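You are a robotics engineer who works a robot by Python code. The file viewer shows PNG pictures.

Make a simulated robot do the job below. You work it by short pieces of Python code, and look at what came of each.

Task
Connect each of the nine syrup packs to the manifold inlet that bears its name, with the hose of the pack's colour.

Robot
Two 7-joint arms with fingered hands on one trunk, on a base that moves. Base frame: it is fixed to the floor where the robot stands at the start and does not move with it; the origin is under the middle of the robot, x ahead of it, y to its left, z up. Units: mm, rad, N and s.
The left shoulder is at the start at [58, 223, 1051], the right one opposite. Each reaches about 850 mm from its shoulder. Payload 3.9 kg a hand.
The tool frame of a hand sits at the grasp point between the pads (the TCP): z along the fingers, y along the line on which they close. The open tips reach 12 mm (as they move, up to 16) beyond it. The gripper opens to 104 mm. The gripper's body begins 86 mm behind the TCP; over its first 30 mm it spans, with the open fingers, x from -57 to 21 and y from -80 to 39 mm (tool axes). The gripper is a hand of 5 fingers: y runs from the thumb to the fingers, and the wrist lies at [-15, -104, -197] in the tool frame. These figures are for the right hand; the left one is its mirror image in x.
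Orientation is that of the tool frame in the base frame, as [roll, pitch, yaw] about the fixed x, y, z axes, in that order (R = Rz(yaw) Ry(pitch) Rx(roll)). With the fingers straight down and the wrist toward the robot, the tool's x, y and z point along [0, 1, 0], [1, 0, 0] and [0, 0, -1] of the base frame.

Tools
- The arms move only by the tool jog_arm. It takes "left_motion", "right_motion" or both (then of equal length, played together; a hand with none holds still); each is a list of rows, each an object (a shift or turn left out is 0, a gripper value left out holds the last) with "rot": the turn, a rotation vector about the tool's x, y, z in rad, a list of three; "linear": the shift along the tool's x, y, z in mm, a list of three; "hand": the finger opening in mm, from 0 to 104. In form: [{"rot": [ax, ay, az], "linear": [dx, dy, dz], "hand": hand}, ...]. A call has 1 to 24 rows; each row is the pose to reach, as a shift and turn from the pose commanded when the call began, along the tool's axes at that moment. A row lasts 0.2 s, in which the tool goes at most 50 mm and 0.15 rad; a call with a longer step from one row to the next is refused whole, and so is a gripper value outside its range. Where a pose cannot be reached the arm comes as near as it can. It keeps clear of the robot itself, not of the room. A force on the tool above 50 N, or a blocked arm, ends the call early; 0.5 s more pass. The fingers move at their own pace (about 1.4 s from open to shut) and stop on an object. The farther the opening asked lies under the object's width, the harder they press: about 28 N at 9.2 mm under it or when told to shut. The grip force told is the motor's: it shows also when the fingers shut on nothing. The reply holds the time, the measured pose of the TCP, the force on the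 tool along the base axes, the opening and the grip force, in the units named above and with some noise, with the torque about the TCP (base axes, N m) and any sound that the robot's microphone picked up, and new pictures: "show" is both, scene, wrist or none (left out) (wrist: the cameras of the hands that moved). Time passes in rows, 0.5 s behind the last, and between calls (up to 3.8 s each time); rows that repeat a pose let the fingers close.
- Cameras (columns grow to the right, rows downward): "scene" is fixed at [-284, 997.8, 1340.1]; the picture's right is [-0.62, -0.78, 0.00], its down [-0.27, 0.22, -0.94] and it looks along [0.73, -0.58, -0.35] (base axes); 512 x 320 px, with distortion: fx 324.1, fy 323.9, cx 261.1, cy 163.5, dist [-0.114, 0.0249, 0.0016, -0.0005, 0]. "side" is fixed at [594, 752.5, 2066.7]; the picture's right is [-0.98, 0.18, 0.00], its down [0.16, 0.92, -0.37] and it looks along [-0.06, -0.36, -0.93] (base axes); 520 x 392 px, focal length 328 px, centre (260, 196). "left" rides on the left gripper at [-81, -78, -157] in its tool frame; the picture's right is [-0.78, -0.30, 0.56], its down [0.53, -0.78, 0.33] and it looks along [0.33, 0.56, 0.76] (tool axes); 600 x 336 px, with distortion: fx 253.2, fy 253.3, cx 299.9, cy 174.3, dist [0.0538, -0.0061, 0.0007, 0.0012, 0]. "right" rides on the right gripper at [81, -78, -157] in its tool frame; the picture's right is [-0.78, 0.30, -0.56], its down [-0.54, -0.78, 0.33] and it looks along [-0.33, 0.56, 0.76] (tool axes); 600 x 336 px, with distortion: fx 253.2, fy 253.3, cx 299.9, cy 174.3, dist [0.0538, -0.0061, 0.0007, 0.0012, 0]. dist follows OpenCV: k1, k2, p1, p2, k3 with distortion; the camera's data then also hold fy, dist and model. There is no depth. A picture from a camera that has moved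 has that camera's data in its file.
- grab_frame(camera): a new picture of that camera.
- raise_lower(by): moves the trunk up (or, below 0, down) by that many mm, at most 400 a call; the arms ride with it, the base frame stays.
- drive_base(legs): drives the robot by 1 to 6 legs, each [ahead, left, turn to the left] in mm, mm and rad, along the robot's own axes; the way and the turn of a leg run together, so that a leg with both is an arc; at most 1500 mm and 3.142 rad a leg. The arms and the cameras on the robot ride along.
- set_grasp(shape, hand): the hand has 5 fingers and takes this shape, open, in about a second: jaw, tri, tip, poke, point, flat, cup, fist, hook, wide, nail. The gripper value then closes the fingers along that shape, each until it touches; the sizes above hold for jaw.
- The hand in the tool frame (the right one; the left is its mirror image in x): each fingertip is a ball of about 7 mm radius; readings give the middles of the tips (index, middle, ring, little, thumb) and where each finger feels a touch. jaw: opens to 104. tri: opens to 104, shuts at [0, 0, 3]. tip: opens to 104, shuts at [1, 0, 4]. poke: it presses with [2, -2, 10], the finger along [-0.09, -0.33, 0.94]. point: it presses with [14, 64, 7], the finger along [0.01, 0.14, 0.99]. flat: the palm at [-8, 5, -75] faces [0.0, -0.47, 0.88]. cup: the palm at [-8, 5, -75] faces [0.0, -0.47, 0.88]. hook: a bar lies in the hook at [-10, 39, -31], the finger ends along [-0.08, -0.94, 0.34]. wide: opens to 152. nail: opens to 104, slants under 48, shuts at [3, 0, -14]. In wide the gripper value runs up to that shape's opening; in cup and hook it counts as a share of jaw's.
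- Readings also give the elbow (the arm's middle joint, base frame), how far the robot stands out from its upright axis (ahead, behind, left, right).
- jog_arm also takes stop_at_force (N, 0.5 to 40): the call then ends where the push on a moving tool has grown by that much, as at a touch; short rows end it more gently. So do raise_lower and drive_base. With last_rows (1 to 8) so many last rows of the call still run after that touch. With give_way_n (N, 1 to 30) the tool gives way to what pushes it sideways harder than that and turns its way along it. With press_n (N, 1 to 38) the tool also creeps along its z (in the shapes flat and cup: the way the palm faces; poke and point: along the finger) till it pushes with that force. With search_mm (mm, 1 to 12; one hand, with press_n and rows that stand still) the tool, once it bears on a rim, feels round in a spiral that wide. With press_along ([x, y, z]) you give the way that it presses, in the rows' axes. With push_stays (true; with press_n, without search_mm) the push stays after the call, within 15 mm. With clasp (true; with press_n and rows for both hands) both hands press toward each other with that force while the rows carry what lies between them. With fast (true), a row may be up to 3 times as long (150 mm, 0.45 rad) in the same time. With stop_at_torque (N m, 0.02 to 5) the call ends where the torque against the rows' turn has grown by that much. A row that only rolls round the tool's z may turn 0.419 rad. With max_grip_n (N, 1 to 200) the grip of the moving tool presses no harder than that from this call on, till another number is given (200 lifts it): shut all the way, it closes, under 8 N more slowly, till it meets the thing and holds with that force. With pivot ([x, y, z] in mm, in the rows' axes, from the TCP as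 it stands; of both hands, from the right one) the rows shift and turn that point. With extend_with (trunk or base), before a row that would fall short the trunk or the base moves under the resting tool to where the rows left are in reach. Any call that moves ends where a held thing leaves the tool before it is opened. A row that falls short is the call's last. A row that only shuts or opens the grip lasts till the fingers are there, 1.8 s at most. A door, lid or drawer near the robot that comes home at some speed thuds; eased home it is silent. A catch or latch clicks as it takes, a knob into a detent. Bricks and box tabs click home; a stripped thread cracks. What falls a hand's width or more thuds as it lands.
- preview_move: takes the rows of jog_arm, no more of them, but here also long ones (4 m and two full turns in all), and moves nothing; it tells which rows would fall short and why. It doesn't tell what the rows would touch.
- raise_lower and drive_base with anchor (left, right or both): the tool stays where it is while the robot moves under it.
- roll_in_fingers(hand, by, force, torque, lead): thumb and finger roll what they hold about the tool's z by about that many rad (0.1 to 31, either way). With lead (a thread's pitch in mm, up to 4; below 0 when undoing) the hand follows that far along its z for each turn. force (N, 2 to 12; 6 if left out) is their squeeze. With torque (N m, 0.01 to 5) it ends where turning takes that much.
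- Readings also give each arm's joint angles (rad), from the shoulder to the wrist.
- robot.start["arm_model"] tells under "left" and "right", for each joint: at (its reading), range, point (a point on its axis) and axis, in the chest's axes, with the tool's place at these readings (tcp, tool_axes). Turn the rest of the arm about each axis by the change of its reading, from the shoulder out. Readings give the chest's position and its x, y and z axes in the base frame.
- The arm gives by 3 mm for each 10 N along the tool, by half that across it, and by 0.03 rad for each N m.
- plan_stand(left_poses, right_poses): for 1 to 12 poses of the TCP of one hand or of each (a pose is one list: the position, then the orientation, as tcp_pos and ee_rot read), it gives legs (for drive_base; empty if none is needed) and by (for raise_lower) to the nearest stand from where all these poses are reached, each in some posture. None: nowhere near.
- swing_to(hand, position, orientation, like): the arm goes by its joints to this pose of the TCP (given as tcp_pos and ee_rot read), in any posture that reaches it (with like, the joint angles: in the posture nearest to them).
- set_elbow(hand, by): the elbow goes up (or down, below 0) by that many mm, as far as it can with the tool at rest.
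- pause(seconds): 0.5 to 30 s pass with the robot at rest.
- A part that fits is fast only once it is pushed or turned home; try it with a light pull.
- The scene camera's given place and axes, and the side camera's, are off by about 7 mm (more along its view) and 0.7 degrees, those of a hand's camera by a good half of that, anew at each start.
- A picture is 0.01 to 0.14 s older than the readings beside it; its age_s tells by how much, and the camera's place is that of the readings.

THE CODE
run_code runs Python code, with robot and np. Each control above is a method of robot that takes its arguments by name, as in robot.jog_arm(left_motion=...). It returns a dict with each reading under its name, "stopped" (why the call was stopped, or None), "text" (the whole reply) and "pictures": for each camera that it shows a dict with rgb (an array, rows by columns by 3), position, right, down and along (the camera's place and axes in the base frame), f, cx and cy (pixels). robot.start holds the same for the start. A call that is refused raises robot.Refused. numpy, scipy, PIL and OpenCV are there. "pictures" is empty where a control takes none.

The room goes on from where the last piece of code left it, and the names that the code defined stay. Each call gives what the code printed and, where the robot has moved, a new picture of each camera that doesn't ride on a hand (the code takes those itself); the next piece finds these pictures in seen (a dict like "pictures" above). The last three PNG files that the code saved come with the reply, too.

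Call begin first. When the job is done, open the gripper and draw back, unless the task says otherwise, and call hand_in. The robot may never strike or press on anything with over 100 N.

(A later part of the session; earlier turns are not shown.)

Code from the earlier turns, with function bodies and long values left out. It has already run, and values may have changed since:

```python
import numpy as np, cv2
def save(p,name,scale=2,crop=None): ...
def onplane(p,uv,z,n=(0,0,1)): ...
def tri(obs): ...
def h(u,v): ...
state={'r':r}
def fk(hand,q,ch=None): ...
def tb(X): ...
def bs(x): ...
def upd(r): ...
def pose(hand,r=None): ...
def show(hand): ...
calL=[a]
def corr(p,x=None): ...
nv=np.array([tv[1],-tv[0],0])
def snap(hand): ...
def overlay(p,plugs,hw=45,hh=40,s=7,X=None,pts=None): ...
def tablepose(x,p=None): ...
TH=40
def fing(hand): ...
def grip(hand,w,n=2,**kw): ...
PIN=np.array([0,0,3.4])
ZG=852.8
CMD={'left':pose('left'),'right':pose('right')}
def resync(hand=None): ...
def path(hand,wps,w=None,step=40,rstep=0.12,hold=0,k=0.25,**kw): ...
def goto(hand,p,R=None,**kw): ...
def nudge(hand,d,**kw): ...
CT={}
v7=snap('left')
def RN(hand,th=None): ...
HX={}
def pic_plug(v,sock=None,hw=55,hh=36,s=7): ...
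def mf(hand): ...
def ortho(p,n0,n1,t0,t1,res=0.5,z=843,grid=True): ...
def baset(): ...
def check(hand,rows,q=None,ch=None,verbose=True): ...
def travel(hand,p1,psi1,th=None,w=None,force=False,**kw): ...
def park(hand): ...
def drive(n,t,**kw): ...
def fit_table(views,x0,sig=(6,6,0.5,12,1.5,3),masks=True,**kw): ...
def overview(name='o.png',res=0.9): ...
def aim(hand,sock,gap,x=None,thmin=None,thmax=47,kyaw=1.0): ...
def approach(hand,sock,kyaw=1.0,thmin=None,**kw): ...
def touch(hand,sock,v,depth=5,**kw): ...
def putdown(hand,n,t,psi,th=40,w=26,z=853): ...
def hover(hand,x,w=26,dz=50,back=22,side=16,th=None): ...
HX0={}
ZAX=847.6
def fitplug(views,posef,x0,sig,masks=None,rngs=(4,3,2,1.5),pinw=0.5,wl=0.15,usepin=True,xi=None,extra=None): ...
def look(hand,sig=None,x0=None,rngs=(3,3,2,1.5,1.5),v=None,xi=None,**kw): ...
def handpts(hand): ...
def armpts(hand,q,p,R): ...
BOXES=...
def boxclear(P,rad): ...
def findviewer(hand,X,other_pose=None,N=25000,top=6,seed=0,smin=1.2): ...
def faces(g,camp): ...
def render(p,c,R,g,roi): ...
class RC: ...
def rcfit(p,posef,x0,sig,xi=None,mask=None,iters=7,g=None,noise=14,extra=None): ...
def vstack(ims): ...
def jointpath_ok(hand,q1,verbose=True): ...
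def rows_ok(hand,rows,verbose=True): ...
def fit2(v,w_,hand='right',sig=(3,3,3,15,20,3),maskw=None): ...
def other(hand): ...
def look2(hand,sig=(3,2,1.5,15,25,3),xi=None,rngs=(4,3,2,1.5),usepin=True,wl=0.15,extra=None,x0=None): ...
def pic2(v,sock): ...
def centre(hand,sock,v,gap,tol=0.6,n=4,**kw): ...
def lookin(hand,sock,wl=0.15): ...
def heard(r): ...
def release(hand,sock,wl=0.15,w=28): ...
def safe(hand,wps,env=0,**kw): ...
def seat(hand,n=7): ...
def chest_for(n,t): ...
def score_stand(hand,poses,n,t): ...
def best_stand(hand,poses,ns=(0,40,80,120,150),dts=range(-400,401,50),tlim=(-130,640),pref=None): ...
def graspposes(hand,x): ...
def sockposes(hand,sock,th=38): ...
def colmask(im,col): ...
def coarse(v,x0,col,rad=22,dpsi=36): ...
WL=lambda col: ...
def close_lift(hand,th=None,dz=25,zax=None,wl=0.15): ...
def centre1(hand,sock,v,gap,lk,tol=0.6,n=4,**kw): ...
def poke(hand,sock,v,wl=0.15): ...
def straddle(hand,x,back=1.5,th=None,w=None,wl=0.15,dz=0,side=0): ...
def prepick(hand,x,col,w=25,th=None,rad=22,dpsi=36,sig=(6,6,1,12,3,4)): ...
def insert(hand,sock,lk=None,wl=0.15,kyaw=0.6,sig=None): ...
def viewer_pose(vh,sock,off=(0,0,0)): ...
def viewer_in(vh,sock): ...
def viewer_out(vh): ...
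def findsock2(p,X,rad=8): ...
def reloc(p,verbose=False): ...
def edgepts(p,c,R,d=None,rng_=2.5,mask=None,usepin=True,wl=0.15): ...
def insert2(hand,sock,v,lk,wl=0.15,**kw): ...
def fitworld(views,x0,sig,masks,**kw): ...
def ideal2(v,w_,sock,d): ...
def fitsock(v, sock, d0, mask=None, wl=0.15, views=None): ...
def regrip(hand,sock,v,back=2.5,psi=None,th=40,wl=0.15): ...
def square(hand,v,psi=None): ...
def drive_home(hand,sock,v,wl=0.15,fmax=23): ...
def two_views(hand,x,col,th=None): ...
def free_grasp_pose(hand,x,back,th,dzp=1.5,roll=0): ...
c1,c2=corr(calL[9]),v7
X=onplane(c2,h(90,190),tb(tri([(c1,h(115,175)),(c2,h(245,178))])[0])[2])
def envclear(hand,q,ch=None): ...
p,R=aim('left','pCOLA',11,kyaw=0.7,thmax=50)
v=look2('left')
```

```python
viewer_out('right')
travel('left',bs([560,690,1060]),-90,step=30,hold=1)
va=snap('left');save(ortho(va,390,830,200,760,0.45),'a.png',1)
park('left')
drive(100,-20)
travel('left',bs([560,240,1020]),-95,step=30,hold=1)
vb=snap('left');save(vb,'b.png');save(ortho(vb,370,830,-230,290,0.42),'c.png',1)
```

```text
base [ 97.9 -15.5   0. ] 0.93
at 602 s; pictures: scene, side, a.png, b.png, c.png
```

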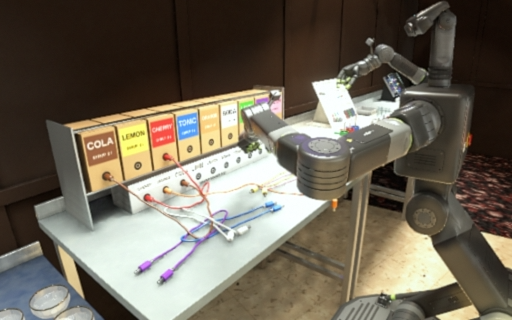

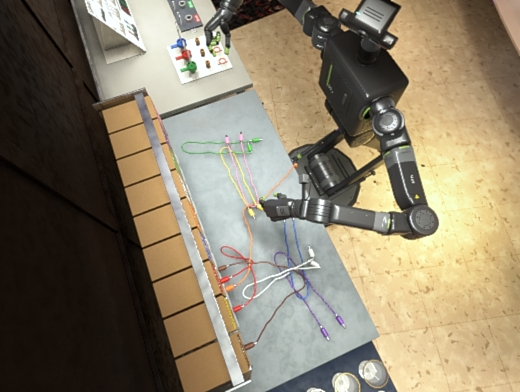

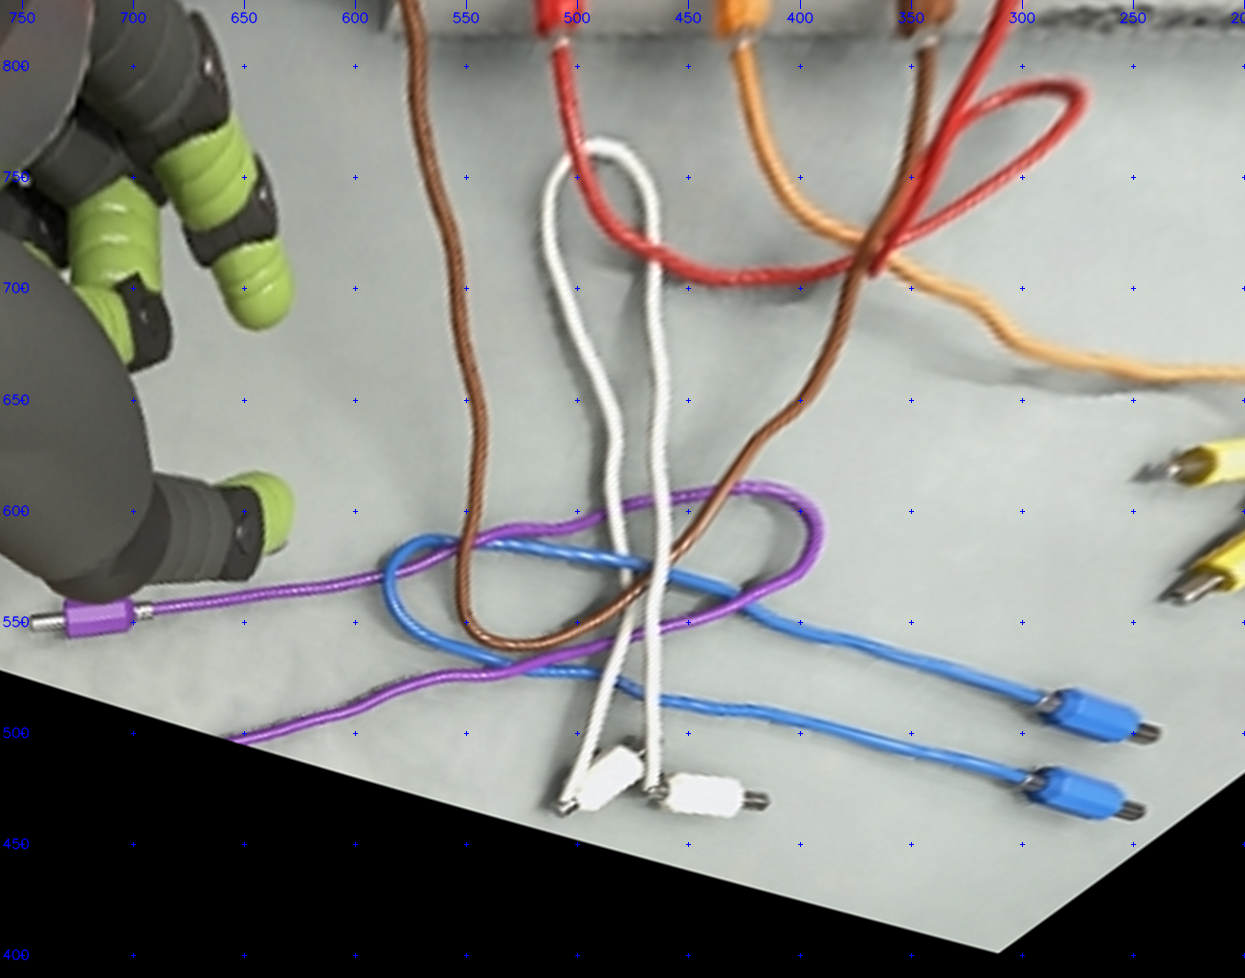

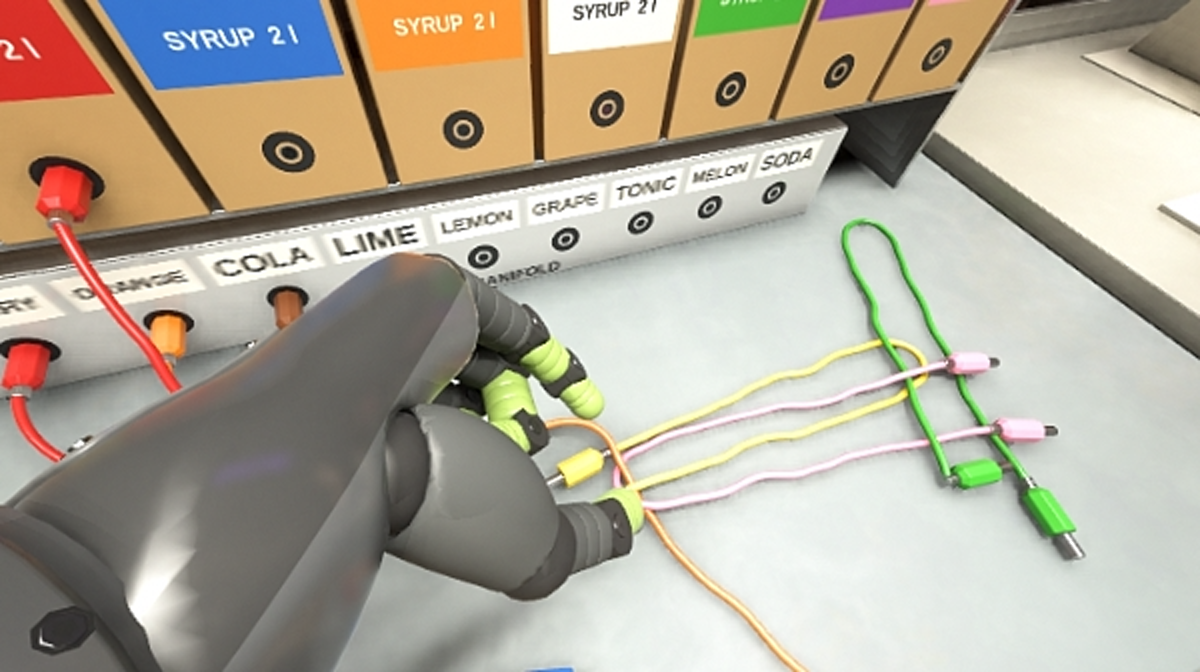

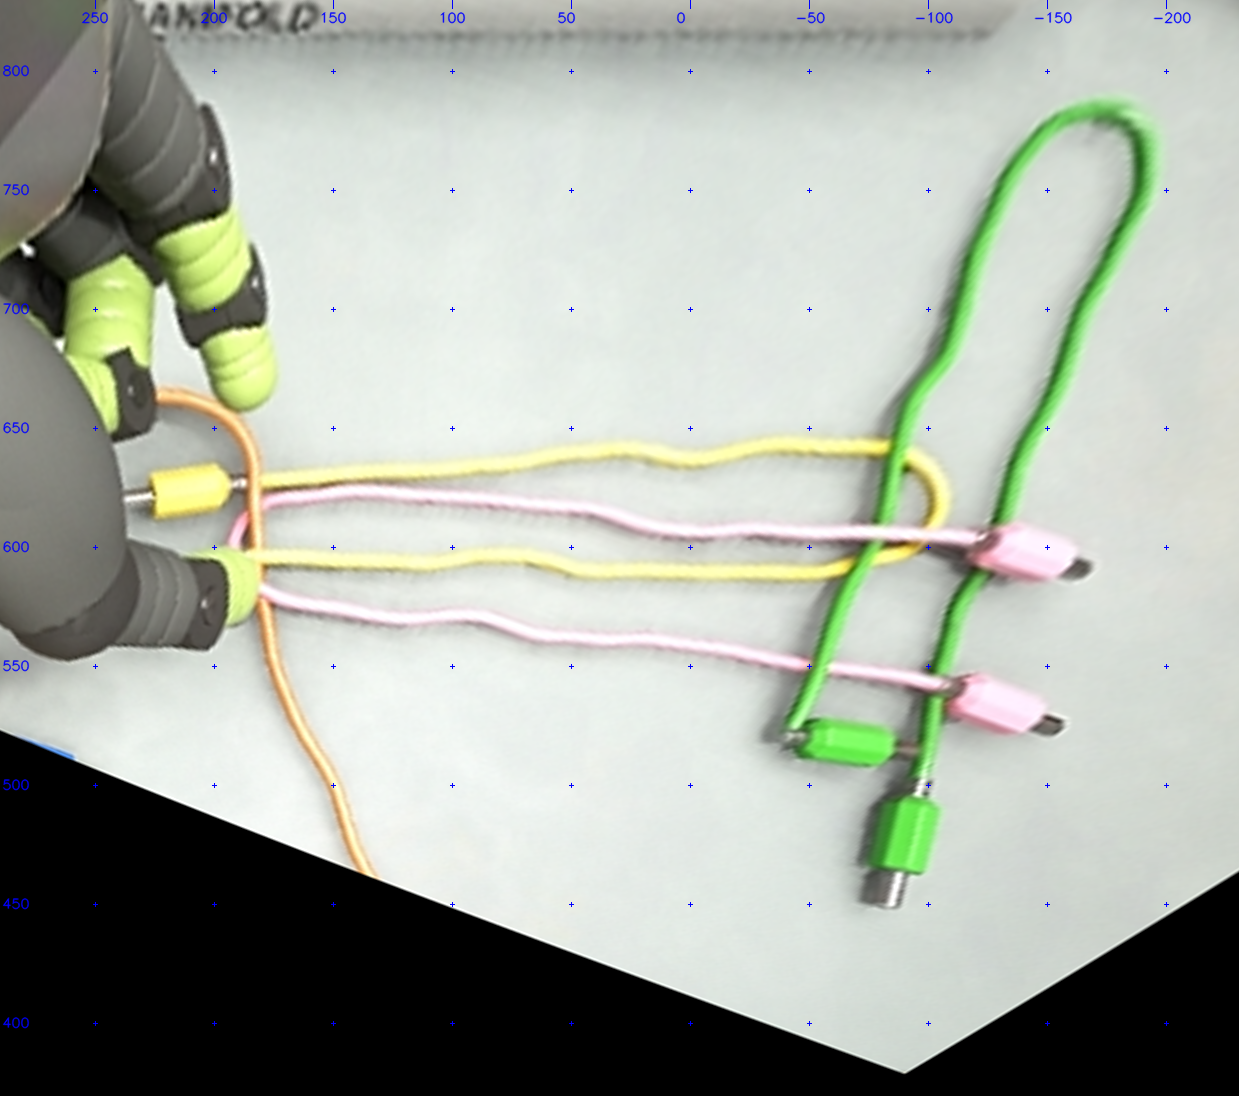

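```python
x=coarse(vb,np.array([598,-138,ZAX+2,-100,0,0]),'pink')
st=best_stand('left',graspposes('left',x)+sockposes('left','mMELON'),tlim=(-150,640),dts=range(-400,401,30))
travel('left',bs([560,100,1060]),-95,step=30)
drive(*st)
x[4]=-8
x,im=two_views('left',x,'pink');save(im,'a.png',1)
```

```text
coarse [   0.5  590.5 -126.  -132. ]
[(np.float64(0.28), 120, -130), (np.float64(0.22), 120, -100), (np.float64(0.2), 80, -130), (np.float64(0.19), 150, -100), (np.float64(0.18), 150, -70)]
base [ 116.6 -130.4    0. ] 0.42
left tcp [586.9 -89.  904.2] q [1.107, 0.681, -1.152, 1.587, 1.808, -0.946, 0.117] elbow [ 376.3  286.7 1030.3] F [ 0.5 -0.1 -0.8] w 24.0 g 0.0 t 608.8
plug [ 593.7 -123.3  858.8 -116.7   28.6   -1.3] [  0.3 105. ] sd [0.2 0.4 0.7 1.6 4.1 3.5]
at 610 s; pictures: scene, side, a.png
```

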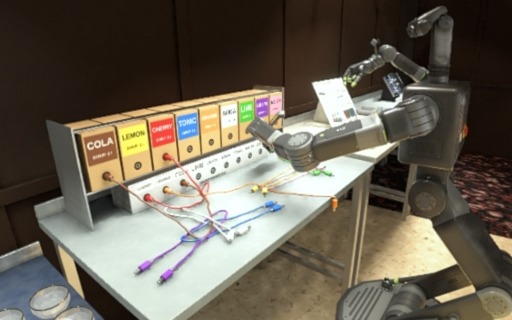

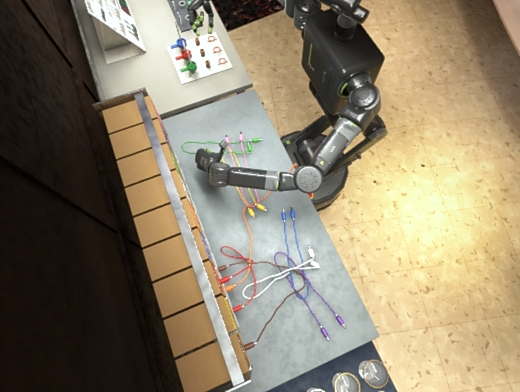

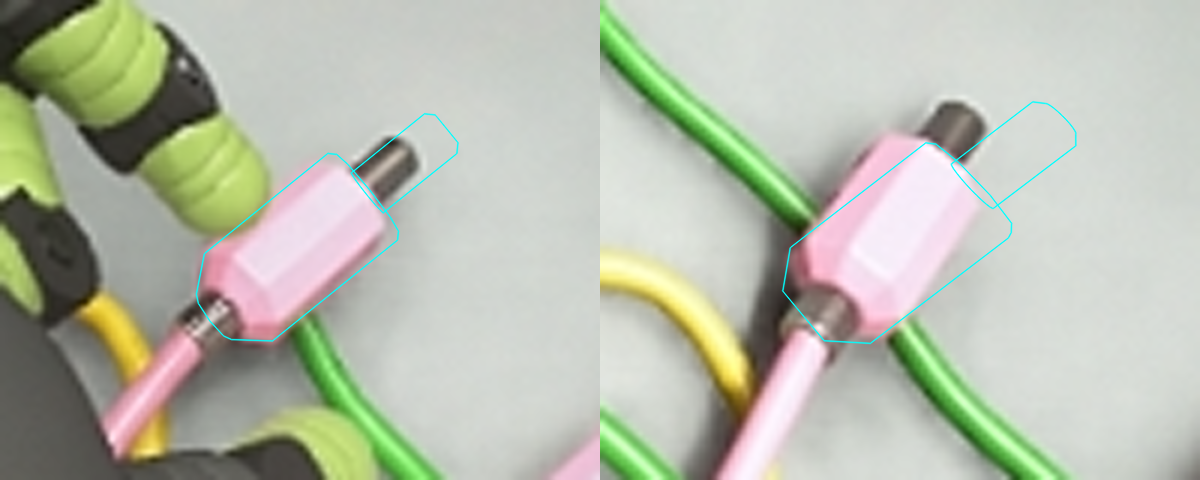

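```python
p=snap('left'); save(p,'a.png',2)
overview('b.png')
print(pose('left'), baset())
```

```text
(array([674.1,  85.3, 903.7]), array([[ 0.4,  0.9, -0.3],
       [ 0.7, -0.5, -0.6],
       [-0.6,  0. , -0.8]])) [ 116.6 -130.3    0. ]
at 610 s; pictures: a.png, b.png
```

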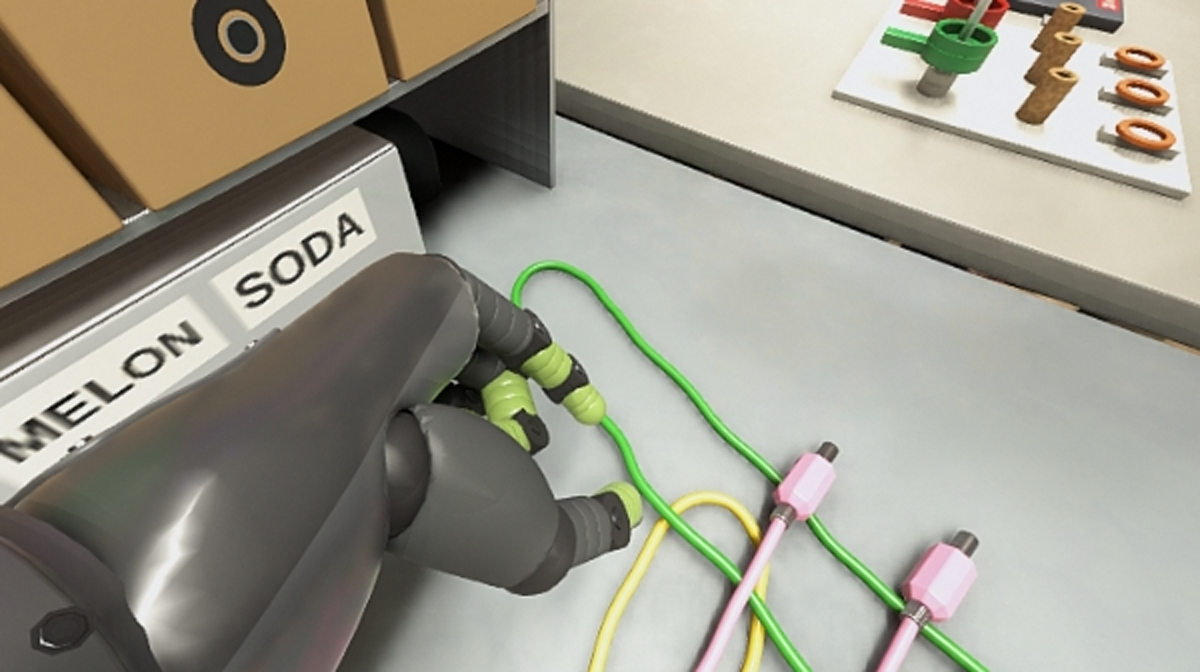

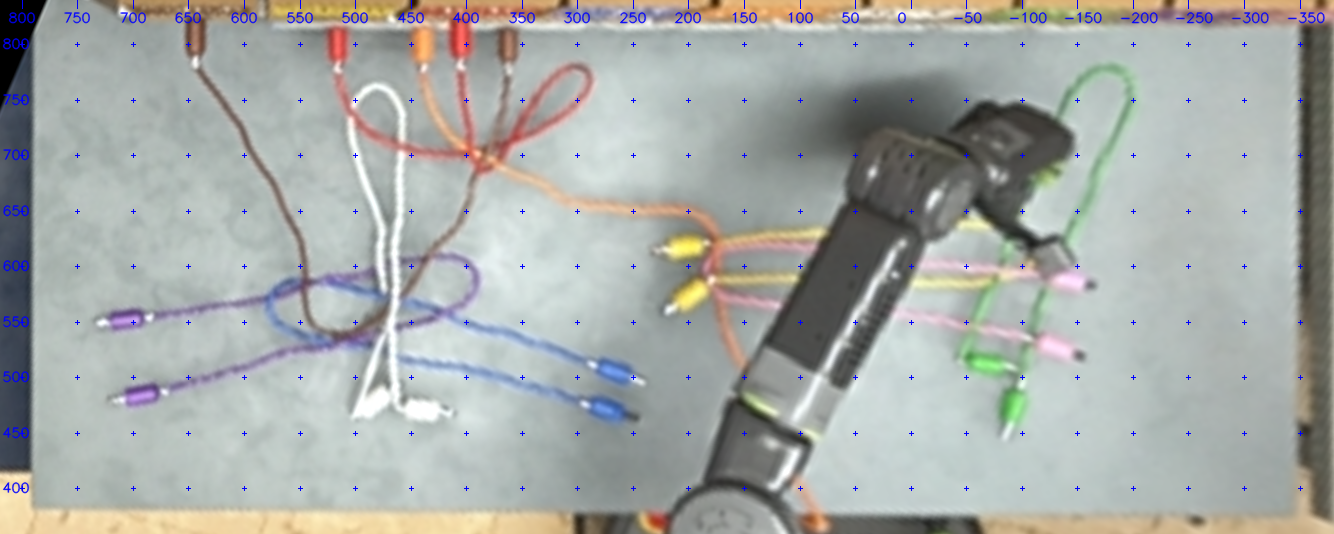

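```python
v=reloc(snap('left'))
def px(v,u,w,z=ZAX): return tb(onplane(v,(u,w),z))
try:
    a=px(v,403,242.5,851);b=px(v,414,226,848);c=px(v,392.5,258,853);print(a,b,c,np.degrees(np.arctan2(b[1]-c[1],b[0]-c[0])))
    x=np.array([a[0],a[1],850,np.degrees(np.arctan2(b[1]-c[1],b[0]-c[0])),-8,0])
    x,im=two_views('left',x,'pink');save(im,'a.png',1)
except Exception as e:
    import traceback;traceback.print_exc()
```

```text
[ 593.5 -128.3  851. ] [ 588.4 -152.9  848. ] [ 597.8 -107.8  853. ] -101.76447225977681
left tcp [ 573.7 -100.7  903.5] q [1.089, 0.822, -1.283, 2.005, 0.965, -0.717, 1.25] elbow [ 348.5  322.  1039.4] F [-0.7 -0.2 -0.3] w 24.0 g 0.0 t 613.9
plug [ 594.7 -125.7  853.  -102.6   -5.2   -1.9] [  0.3 193. ] sd [0.2 0.3 0.6 0.6 1.3 3.9]
at 616 s; pictures: scene, side, a.png
```

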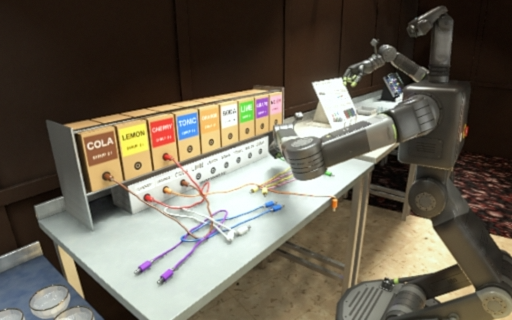

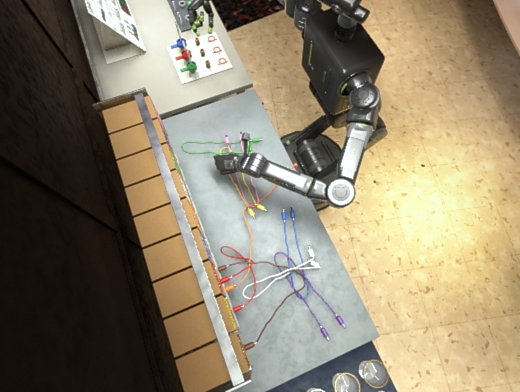

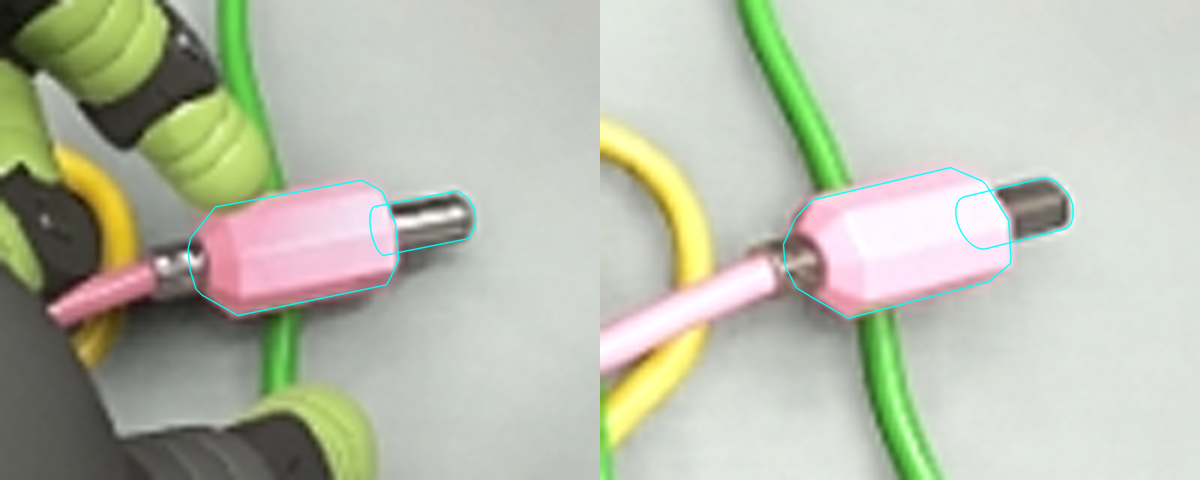

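```python
def straddle_free(hand,x,col,back=1.5,th=40,dzp=1.0,side=0,w=None):
    p,R=free_grasp_pose(hand,x,back,th,dzp);p=p+R[:,1]*side
    goto(hand,p+[0,0,30],R,step=15,w=w,hold=1)
    r=goto(hand,p+[0,0,15],R,step=5,hold=2,stop_at_force=4)
    v=reloc(snap(hand));x2,E=fit_table([v],x,sig=(3,3,0.3,5,1,2),wl=WL(col))
    tp,tR=v['tool'];p2,R2=free_grasp_pose(hand,x2,back,th,dzp);p2=p2+R2[:,1]*side
    zest=(tp[2]+pose(hand)[0][2]+CMD[hand][0][2])/3
    d=p2-tp;d[2]=p2[2]-zest;print('corr',tb(d))
    if np.linalg.norm(d[:2])>7 or r.get('stopped'): print('!! large correction or stop');return x2,v,False
    p3=CMD[hand][0]+d
    r=path(hand,[(p3+[0,0,-d[2]-2],R2),(p3,R2)],step=3,hold=2,k=0,stop_at_force=4);show(hand);fing(hand)
    v=reloc(snap(hand));return x2,v,not r.get('stopped')
print(ZG, tb(free_grasp_pose('left',[594,-125,ZAX,-102,0,0],1.5,40,1.5)[0]))
x,v,ok=straddle_free('left',x,'pink',back=1.0,th=38,dzp=0.5)
save(overlay(v,[tablepose(x)],70,50,6),'a.png',1)
```

```text
852.8 [ 594.8 -121.4  851.7]
plug [ 595.2 -125.6  853.1 -103.7   -5.4   -1.5] [  0.2 120. ] sd [0.1 0.2 0.3 0.6 0.9 1.9]
corr [  0.2  -1.8 -14.8]
left tcp [ 594.8 -124.4  856.6] q [1.059, 0.695, -1.337, 1.836, 0.918, -0.672, 1.176] elbow [ 367.4  290.6 1020.3] F [ 0.1 -0.3  0.6] w 24.0 g 0.0 t 621.4
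t 621.4 w 24.0 g 0.0 idx [-0.2, 18.5, 3.9] th [-0.3, -20.6, 2.8] touch None
at 621 s; pictures: scene, side, a.png
```

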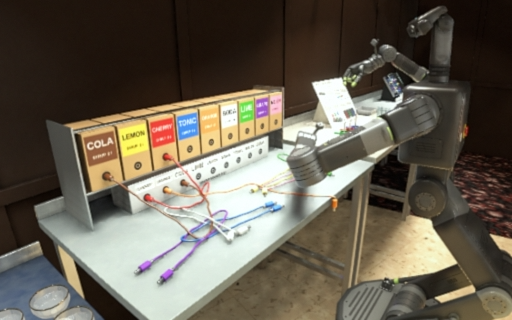

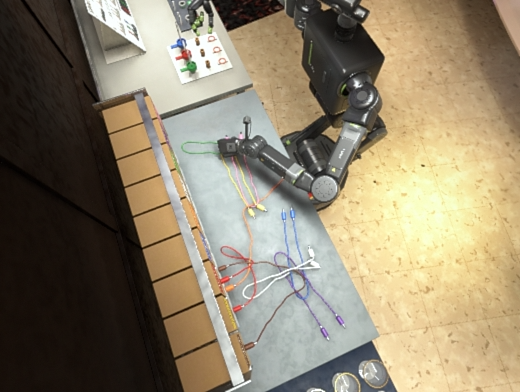

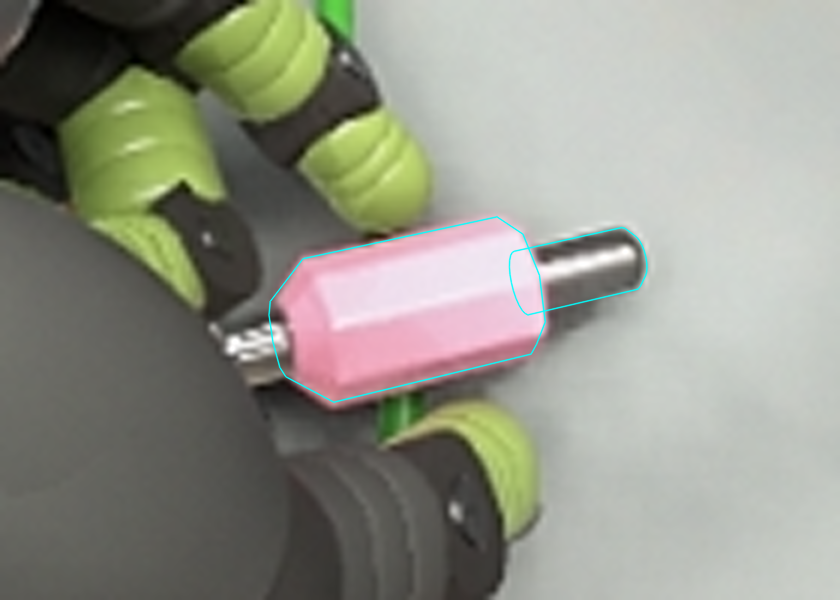

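```python
def close_free(hand,x,th,dz=25,wl=0.15):
    grip(hand,0,2);fing(hand)
    v0=reloc(snap(hand));tp,tR=v0['tool'];c,Rp=tablepose(x);N=RN(hand)
    d=N.T@(tR.T@(c-tp)-PIN)
    x0=np.array([d[0],-0.8,d[2],0,TH-th+x[4],0]);print('x0',x0,'tool z',tp[2],pose(hand)[0][2]);HX[hand]=x0.copy();HX0[hand]=x0.copy()
    v0=look(hand,v=v0,sig=(4,2,1.0,6,2.5,3),rngs=(4,3,2,1.5),wl=wl)
    HX0[hand]=HX[hand].copy();HX0[hand][5]=0
    if dz: nudge(hand,[0,0,dz],step=8,hold=1);fing(hand)
    return v0
nudge('left',[0,0,-1],hold=2);fing('left')
v0=close_free('left',x,38)
v1=look('left')
save(np.hstack([overlay(z,[z['plug']],60,50,5) for z in (v0,v1)]),'a.png',1)
```

```text
t 622.1 w 24.1 g 0.0 idx [-0.2, 18.5, 3.9] th [-0.3, -20.6, 2.8] touch None
t 623.9 w 8.3 g 27.8 idx [-0.9, 13.1, 4.1] th [1.1, -10.1, 3.4] touch [[-1.4, 10.2, 3.8], None, None, None, [0.6, -6.9, 3.3]]
x0 [ 0.7 -0.8  1.1  0.  -3.4  0. ] tool z 854.683774379853 855.1
ns 2 inhand [ 0.8  1.4  1.6 -1.  -2.3 -0.7] fit 0.12 98 | tip [ 589.1 -154.3  851.3] yaw -104.8 pitch -4.4
t 625.1 w 7.3 g 28.0 idx [-2.6, 11.9, 3.5] th [7.6, -10.7, 1.8] touch [[-0.7, 8.6, 4.0], None, None, None, [5.9, -6.5, 2.2]]
ns 2 inhand [-0.4  2.6  1.6 -3.5 -1.9 -0.2] fit 0.34 43 | tip [ 589.3 -153.7  876.1] yaw -107.1 pitch -4.1
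at 626 s; pictures: scene, side, a.png
```

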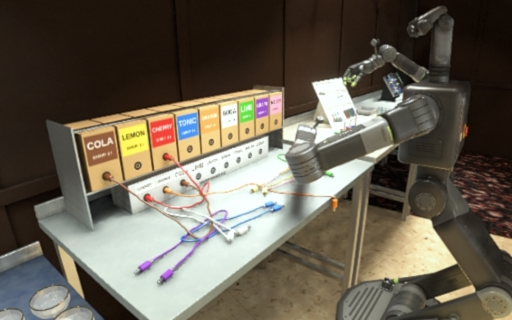

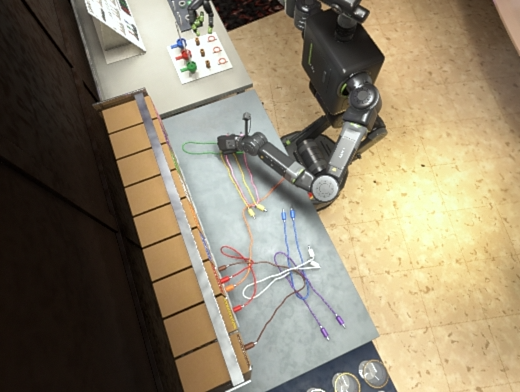

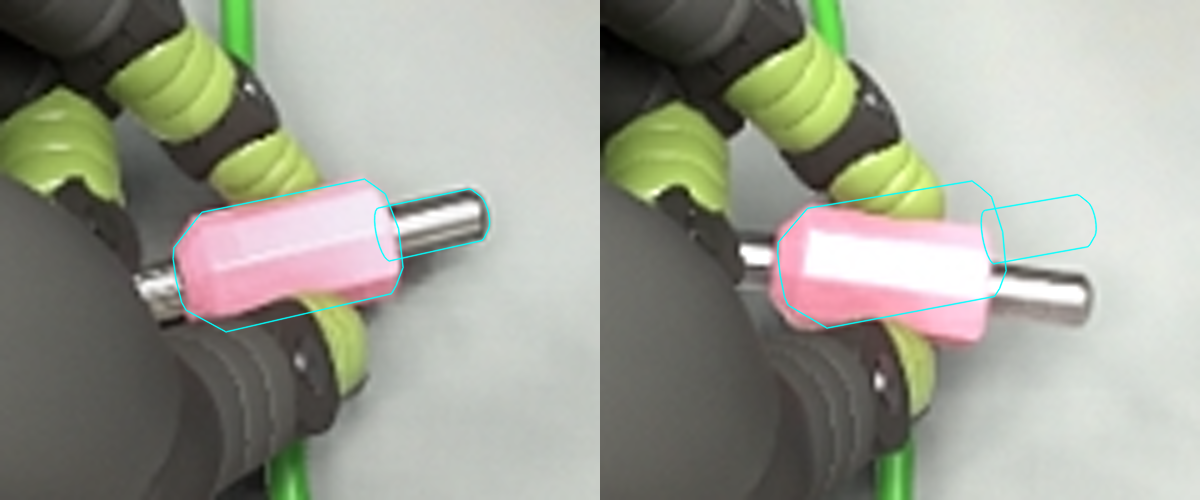

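```python
v=look('left',xi=np.array([0,0,1,-20,-2,0.]),x0=np.array([0,0,1,-20,-2,0.]),sig=(4,3,1,10,3,3),rngs=(5,4,3,2))
fing('left')
goto('left',bs([600,-122,900]),step=12)
travel('left',bs([700,-35,890]),-25,th=40,step=12,hold=1);fing('left')
v=look('left',x0=HX['left'].copy(),sig=(4,3,1,10,3,3),rngs=(5,4,3,2))
save(v,'a.png',2)
```

```text
ns 2 inhand [ 1.4  3.   1.4 -7.5 -0.2  0.5] fit 0.5 70 | tip [ 587.4 -155.   876.7] yaw -111.2 pitch -2.3
t 625.1 w 7.3 g 28.0 idx [-2.6, 11.9, 3.5] th [7.6, -10.7, 1.8] touch [[-0.7, 8.6, 4.0], None, None, None, [5.9, -6.5, 2.2]]
STOPPED: stopped in row 7 (left hand): the held thing left the tool; the commanded pose is now the measured one
  !! off target 81.5 0.856
t 630.5 w 0.0 g 19.0 idx [-4.2, -8.6, -1.7] th [5.7, 3.4, -0.8] touch None
ns 4 inhand [ -1.9   3.2   1.3 -25.6  -0.9   0.3] fit 0.49 19 | tip [ 636.5 -114.9  894. ] yaw -99.7 pitch -0.8
at 630 s; pictures: scene, side, a.png
```

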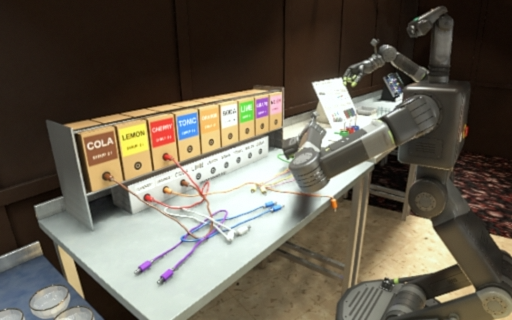

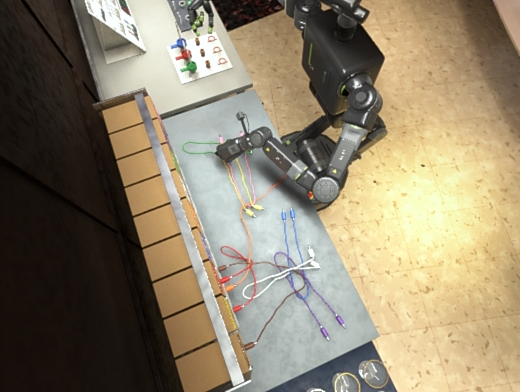

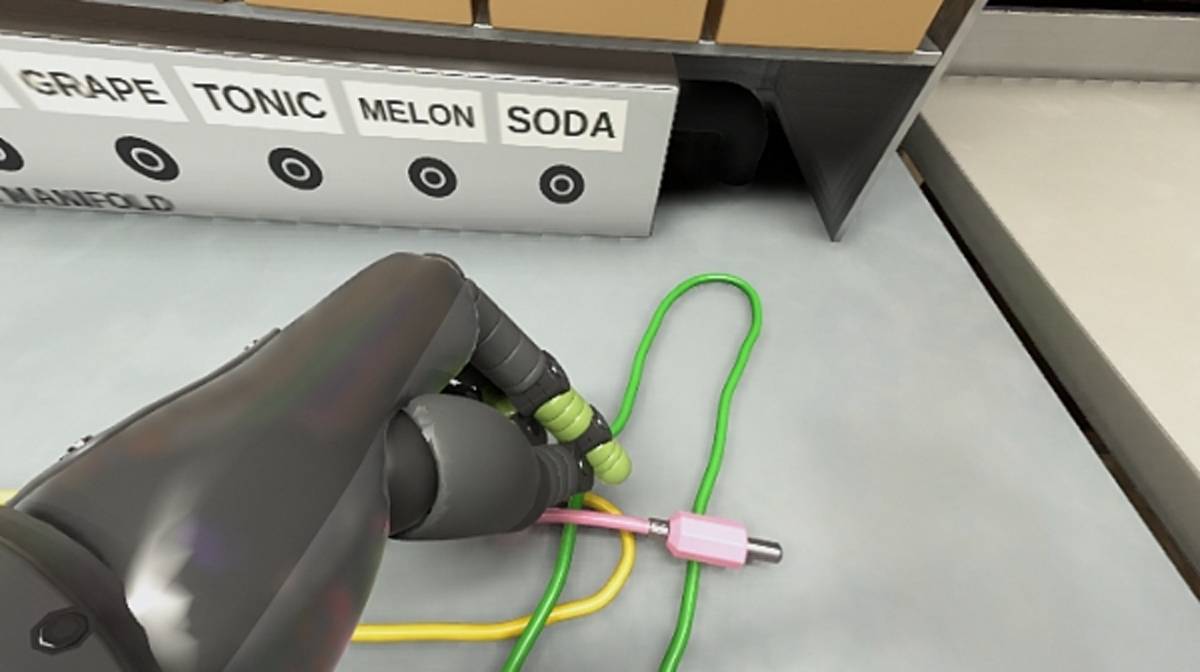

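```python
resync('left');grip('left',25,2);resync('left')
v=reloc(snap('left'))
a=px(v,353.5,270,852);b=px(v,389,276,852);c=px(v,329,263.5,852);psi=np.degrees(np.arctan2(b[1]-c[1],b[0]-c[0]));print(a,psi)
x=np.array([a[0],a[1],852,psi,-3,0])
x,im=two_views('left',x,'pink');save(im,'a.png',1)
```

```text
[ 618.8 -134.9  852. ] -101.24974557977167
left tcp [ 598.8 -106.5  906.3] q [1.133, 0.768, -1.3, 1.916, 0.998, -0.714, 1.229] elbow [ 363.2  308.9 1041.1] F [-0.3  0.1  0.6] w 23.8 g 0.1 t 633.2
plug [ 618.1 -133.9  856.5  -99.6   -3.1   -3.9] [  0.3 195. ] sd [0.1 0.3 0.5 0.5 1.3 3.4]
at 635 s; pictures: scene, side, a.png
```

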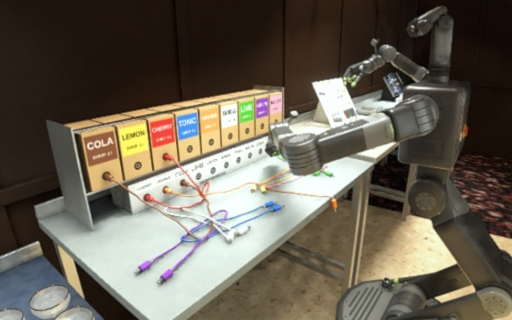

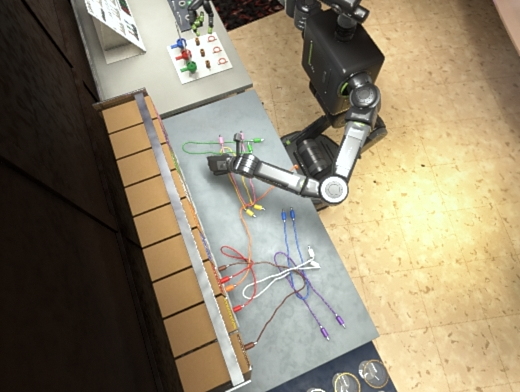

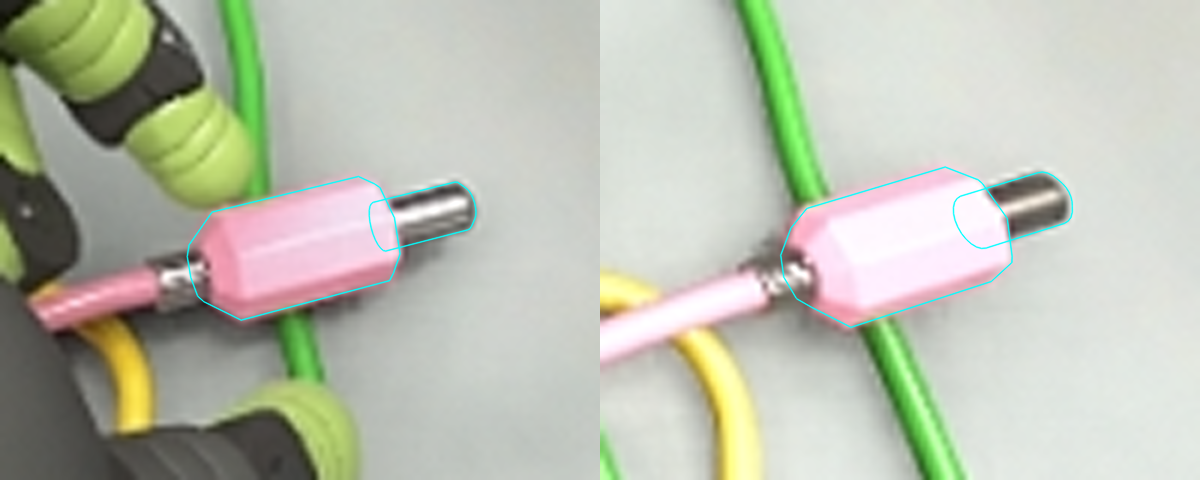

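```python
def close_free(hand,x,th,dz=25,wl=0.15,fmax=12):
    grip(hand,0,3,max_grip_n=fmax);upd(robot.pause(seconds=0.5));fing(hand)
    v0=reloc(snap(hand));tp,tR=v0['tool'];c,Rp=tablepose(x);N=RN(hand)
    d=N.T@(tR.T@(c-tp)-PIN)
    x0=np.array([d[0],-0.8,d[2],0,TH-th+x[4],0]);print('x0',x0,'tool z',tp[2],pose(hand)[0][2]);HX[hand]=x0.copy();HX0[hand]=x0.copy()
    v0=look(hand,v=v0,sig=(4,2,1.0,6,2.5,3),rngs=(4,3,2,1.5),wl=wl)
    HX0[hand]=HX[hand].copy();HX0[hand][5]=0
    if dz: nudge(hand,[0,0,dz],step=8,hold=1);fing(hand)
    return v0
x[2]=855.5
x,v,ok=straddle_free('left',x,'pink',back=0.5,th=39,dzp=1.0)
if ok:
    v0=close_free('left',x,39,dz=15)
    v1=look('left')
    save(np.hstack([overlay(z,[z['plug']],60,50,5) for z in (v0,v1)]),'a.png',1)
```

```text
plug [ 618.4 -135.2  855.6  -99.7   -3.2   -3.1] [  0.2 122. ] sd [0.1 0.2 0.3 0.6 0.9 1.9]
corr [ -0.   -1.  -13.6]
left tcp [ 617.1 -131.8  859.9] q [1.093, 0.651, -1.353, 1.787, 0.855, -0.674, 1.293] elbow [ 380.3  280.8 1020. ] F [ 0.6  0.7 -0.1] w 23.8 g 0.1 t 639.4
t 639.4 w 23.8 g 0.1 idx [-0.4, 18.9, 3.9] th [0.0, -21.1, 3.4] touch None
t 641.5 w 11.7 g 12.2 idx [-1.5, 12.7, 4.2] th [-0.6, -13.6, 2.6] touch [[-0.5, 8.5, 3.4], None, None, None, [0.8, -9.1, 4.4]]
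x0 [ 1.4 -0.8 -1.5  0.  -2.2  0. ] tool z 859.8383098065017 860.1
ns 2 inhand [ 1.1 -1.6 -1.4 -2.3 -3.4  0.3] fit 0.16 91 | tip [ 610.1 -163.   853.4] yaw -101.8 pitch -4.6
t 642.4 w 11.7 g 11.8 idx [-1.5, 12.7, 4.2] th [-0.6, -13.6, 2.6] touch [[0.1, 7.8, 4.5], None, None, None, [0.3, -8.6, 4.6]]
ns 2 inhand [ 1.2 -1.7 -1.4 -1.6 -3.4 -0. ] fit 0.1 93 | tip [ 609.6 -162.2  868.5] yaw -101.1 pitch -4.5
at 642 s; pictures: scene, side, a.png
```

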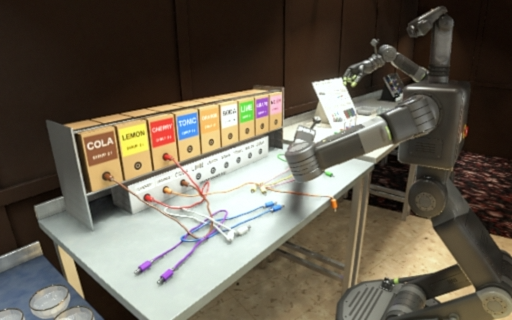

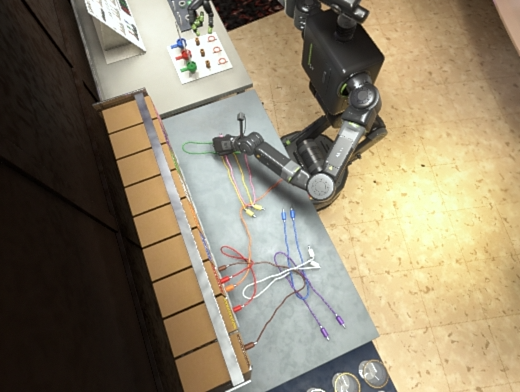

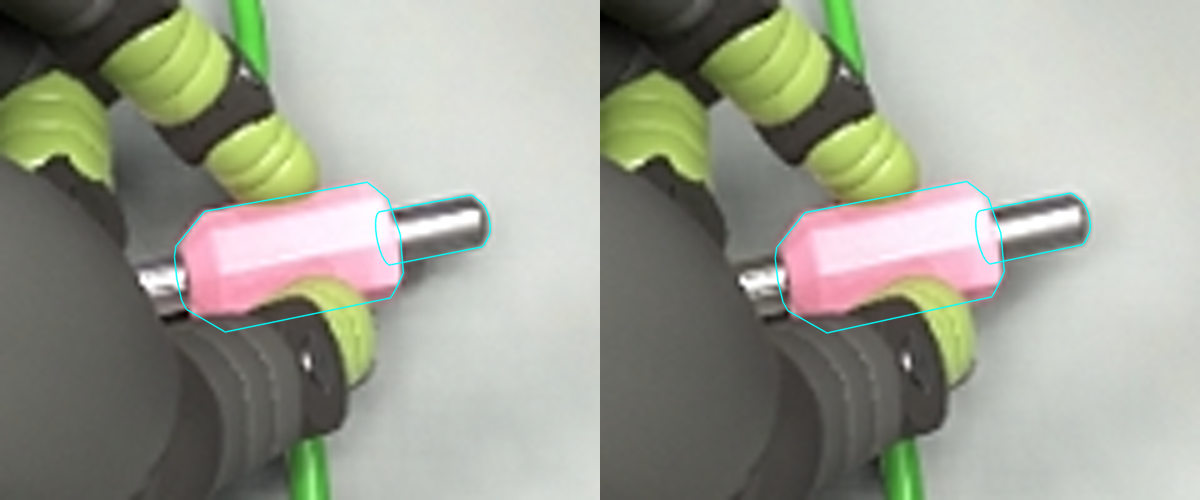

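```python
grip('left',0,3,max_grip_n=200);upd(robot.pause(seconds=0.8));fing('left')
v0=look('left')
f=state['r']['left_fingertips']
if abs(f[0][0]-f[4][0])<3.5:
    nudge('left',[0,5,22],step=10)
    travel('left',bs([720,-10,895]),-10,th=41,step=12,hold=1);fing('left')
v1=look('left')
save(np.hstack([overlay(z,[z['plug']],60,50,5) for z in (v0,v1)]),'a.png',1);save(v1,'b.png',2)
```

```text
STOPPED: stopped in row 3 (left hand): the held thing left the tool; the commanded pose is now the measured one
t 644.3 w 0.2 g 28.4 idx [-4.8, -11.8, -4.3] th [6.4, 6.9, -2.8] touch None
ns 2 inhand [-1.4  0.8 -1.3 -1.4 -2.8  0.3] fit 0.22 39 | tip [ 612.9 -159.8  869.3] yaw -101.0 pitch -3.9
ns 2 inhand [-1.4  0.9 -1.3 -1.9 -2.1  0.2] fit 0.29 42 | tip [ 612.8 -159.9  869.7] yaw -101.5 pitch -3.2
at 644 s; pictures: scene, side, a.png, b.png
```

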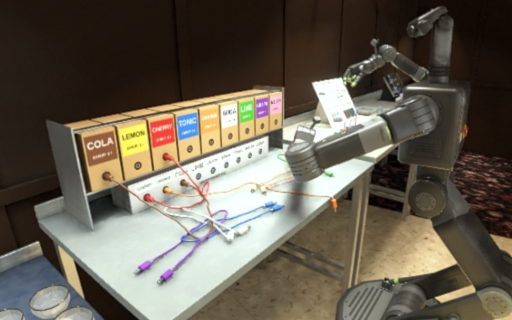

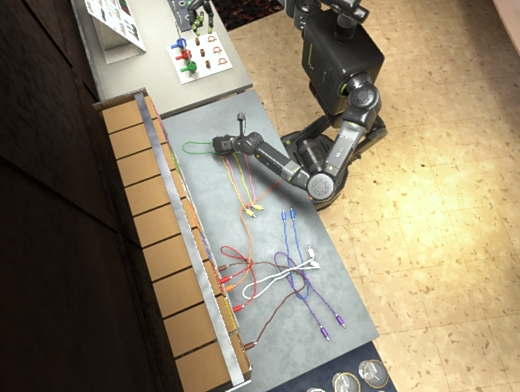

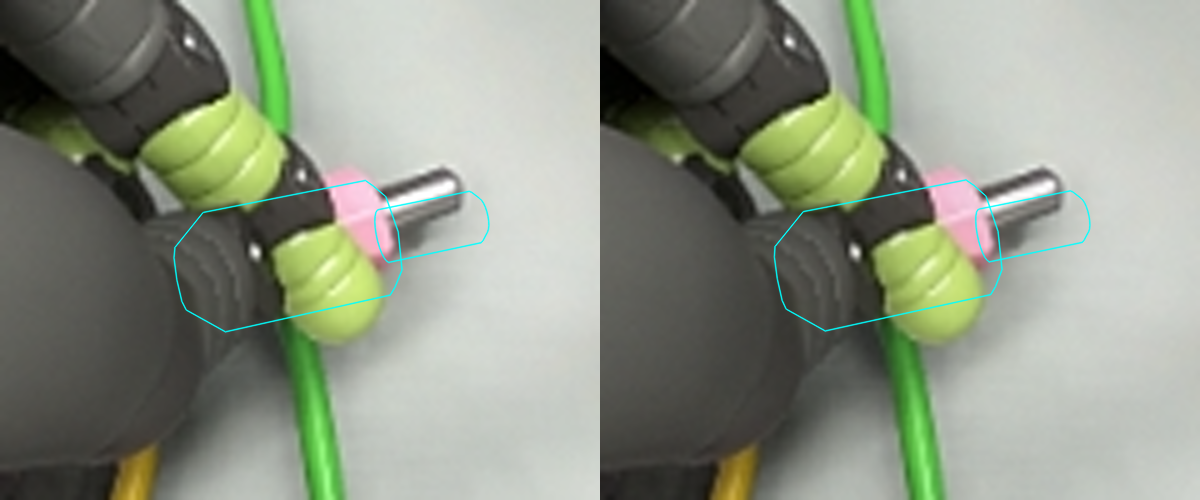

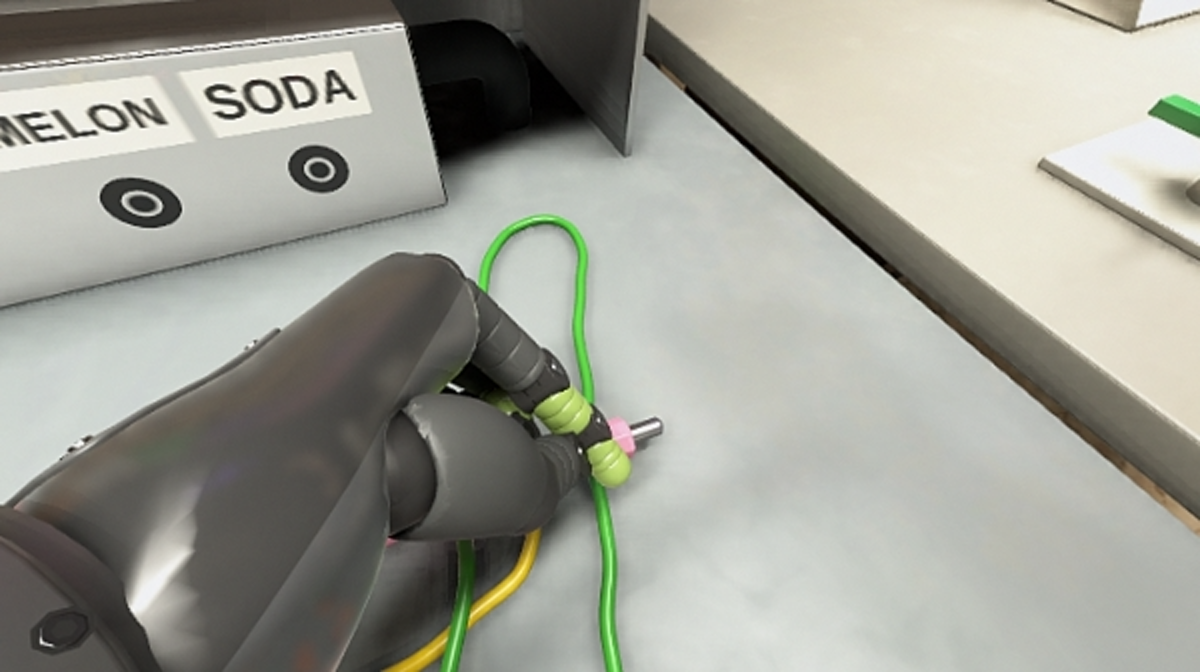

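```python
resync('left');grip('left',25,2);resync('left');nudge('left',[0,0,10],step=5,hold=1)
v=reloc(snap('left'))
x0=np.array([619,-133,853,-93,-3,0.]);x,E=fit_table([v],x0,sig=(8,8,1,15,3,3),rngs=(8,6,4,3,2))
im0=overlay(v,[tablepose(x)],50,40,6)
x,im=two_views('left',x,'pink');save(vstack([im0,im]),'a.png',1)
```

```text
plug [ 620.  -131.3  852.5  -81.4   -5.3    1.1] [ 0.5 62. ] sd [0.4 0.8 1.  1.2 2.7 2.9]
left tcp [ 590.8 -110.3  907.6] q [0.998, 0.7, -1.21, 2.101, 0.501, -1.061, 1.777] elbow [ 357.6  292.2 1008.3] F [-0.2  0.7 -1.3] w 25.6 g 0.1 t 647.6
plug [ 626.2 -136.4  848.8  -94.6   -4.9  -26.8] [ 0.2 69. ] sd [0.5 0.6 1.1 1.9 3.7 4. ]
at 650 s; pictures: scene, side, a.png
```

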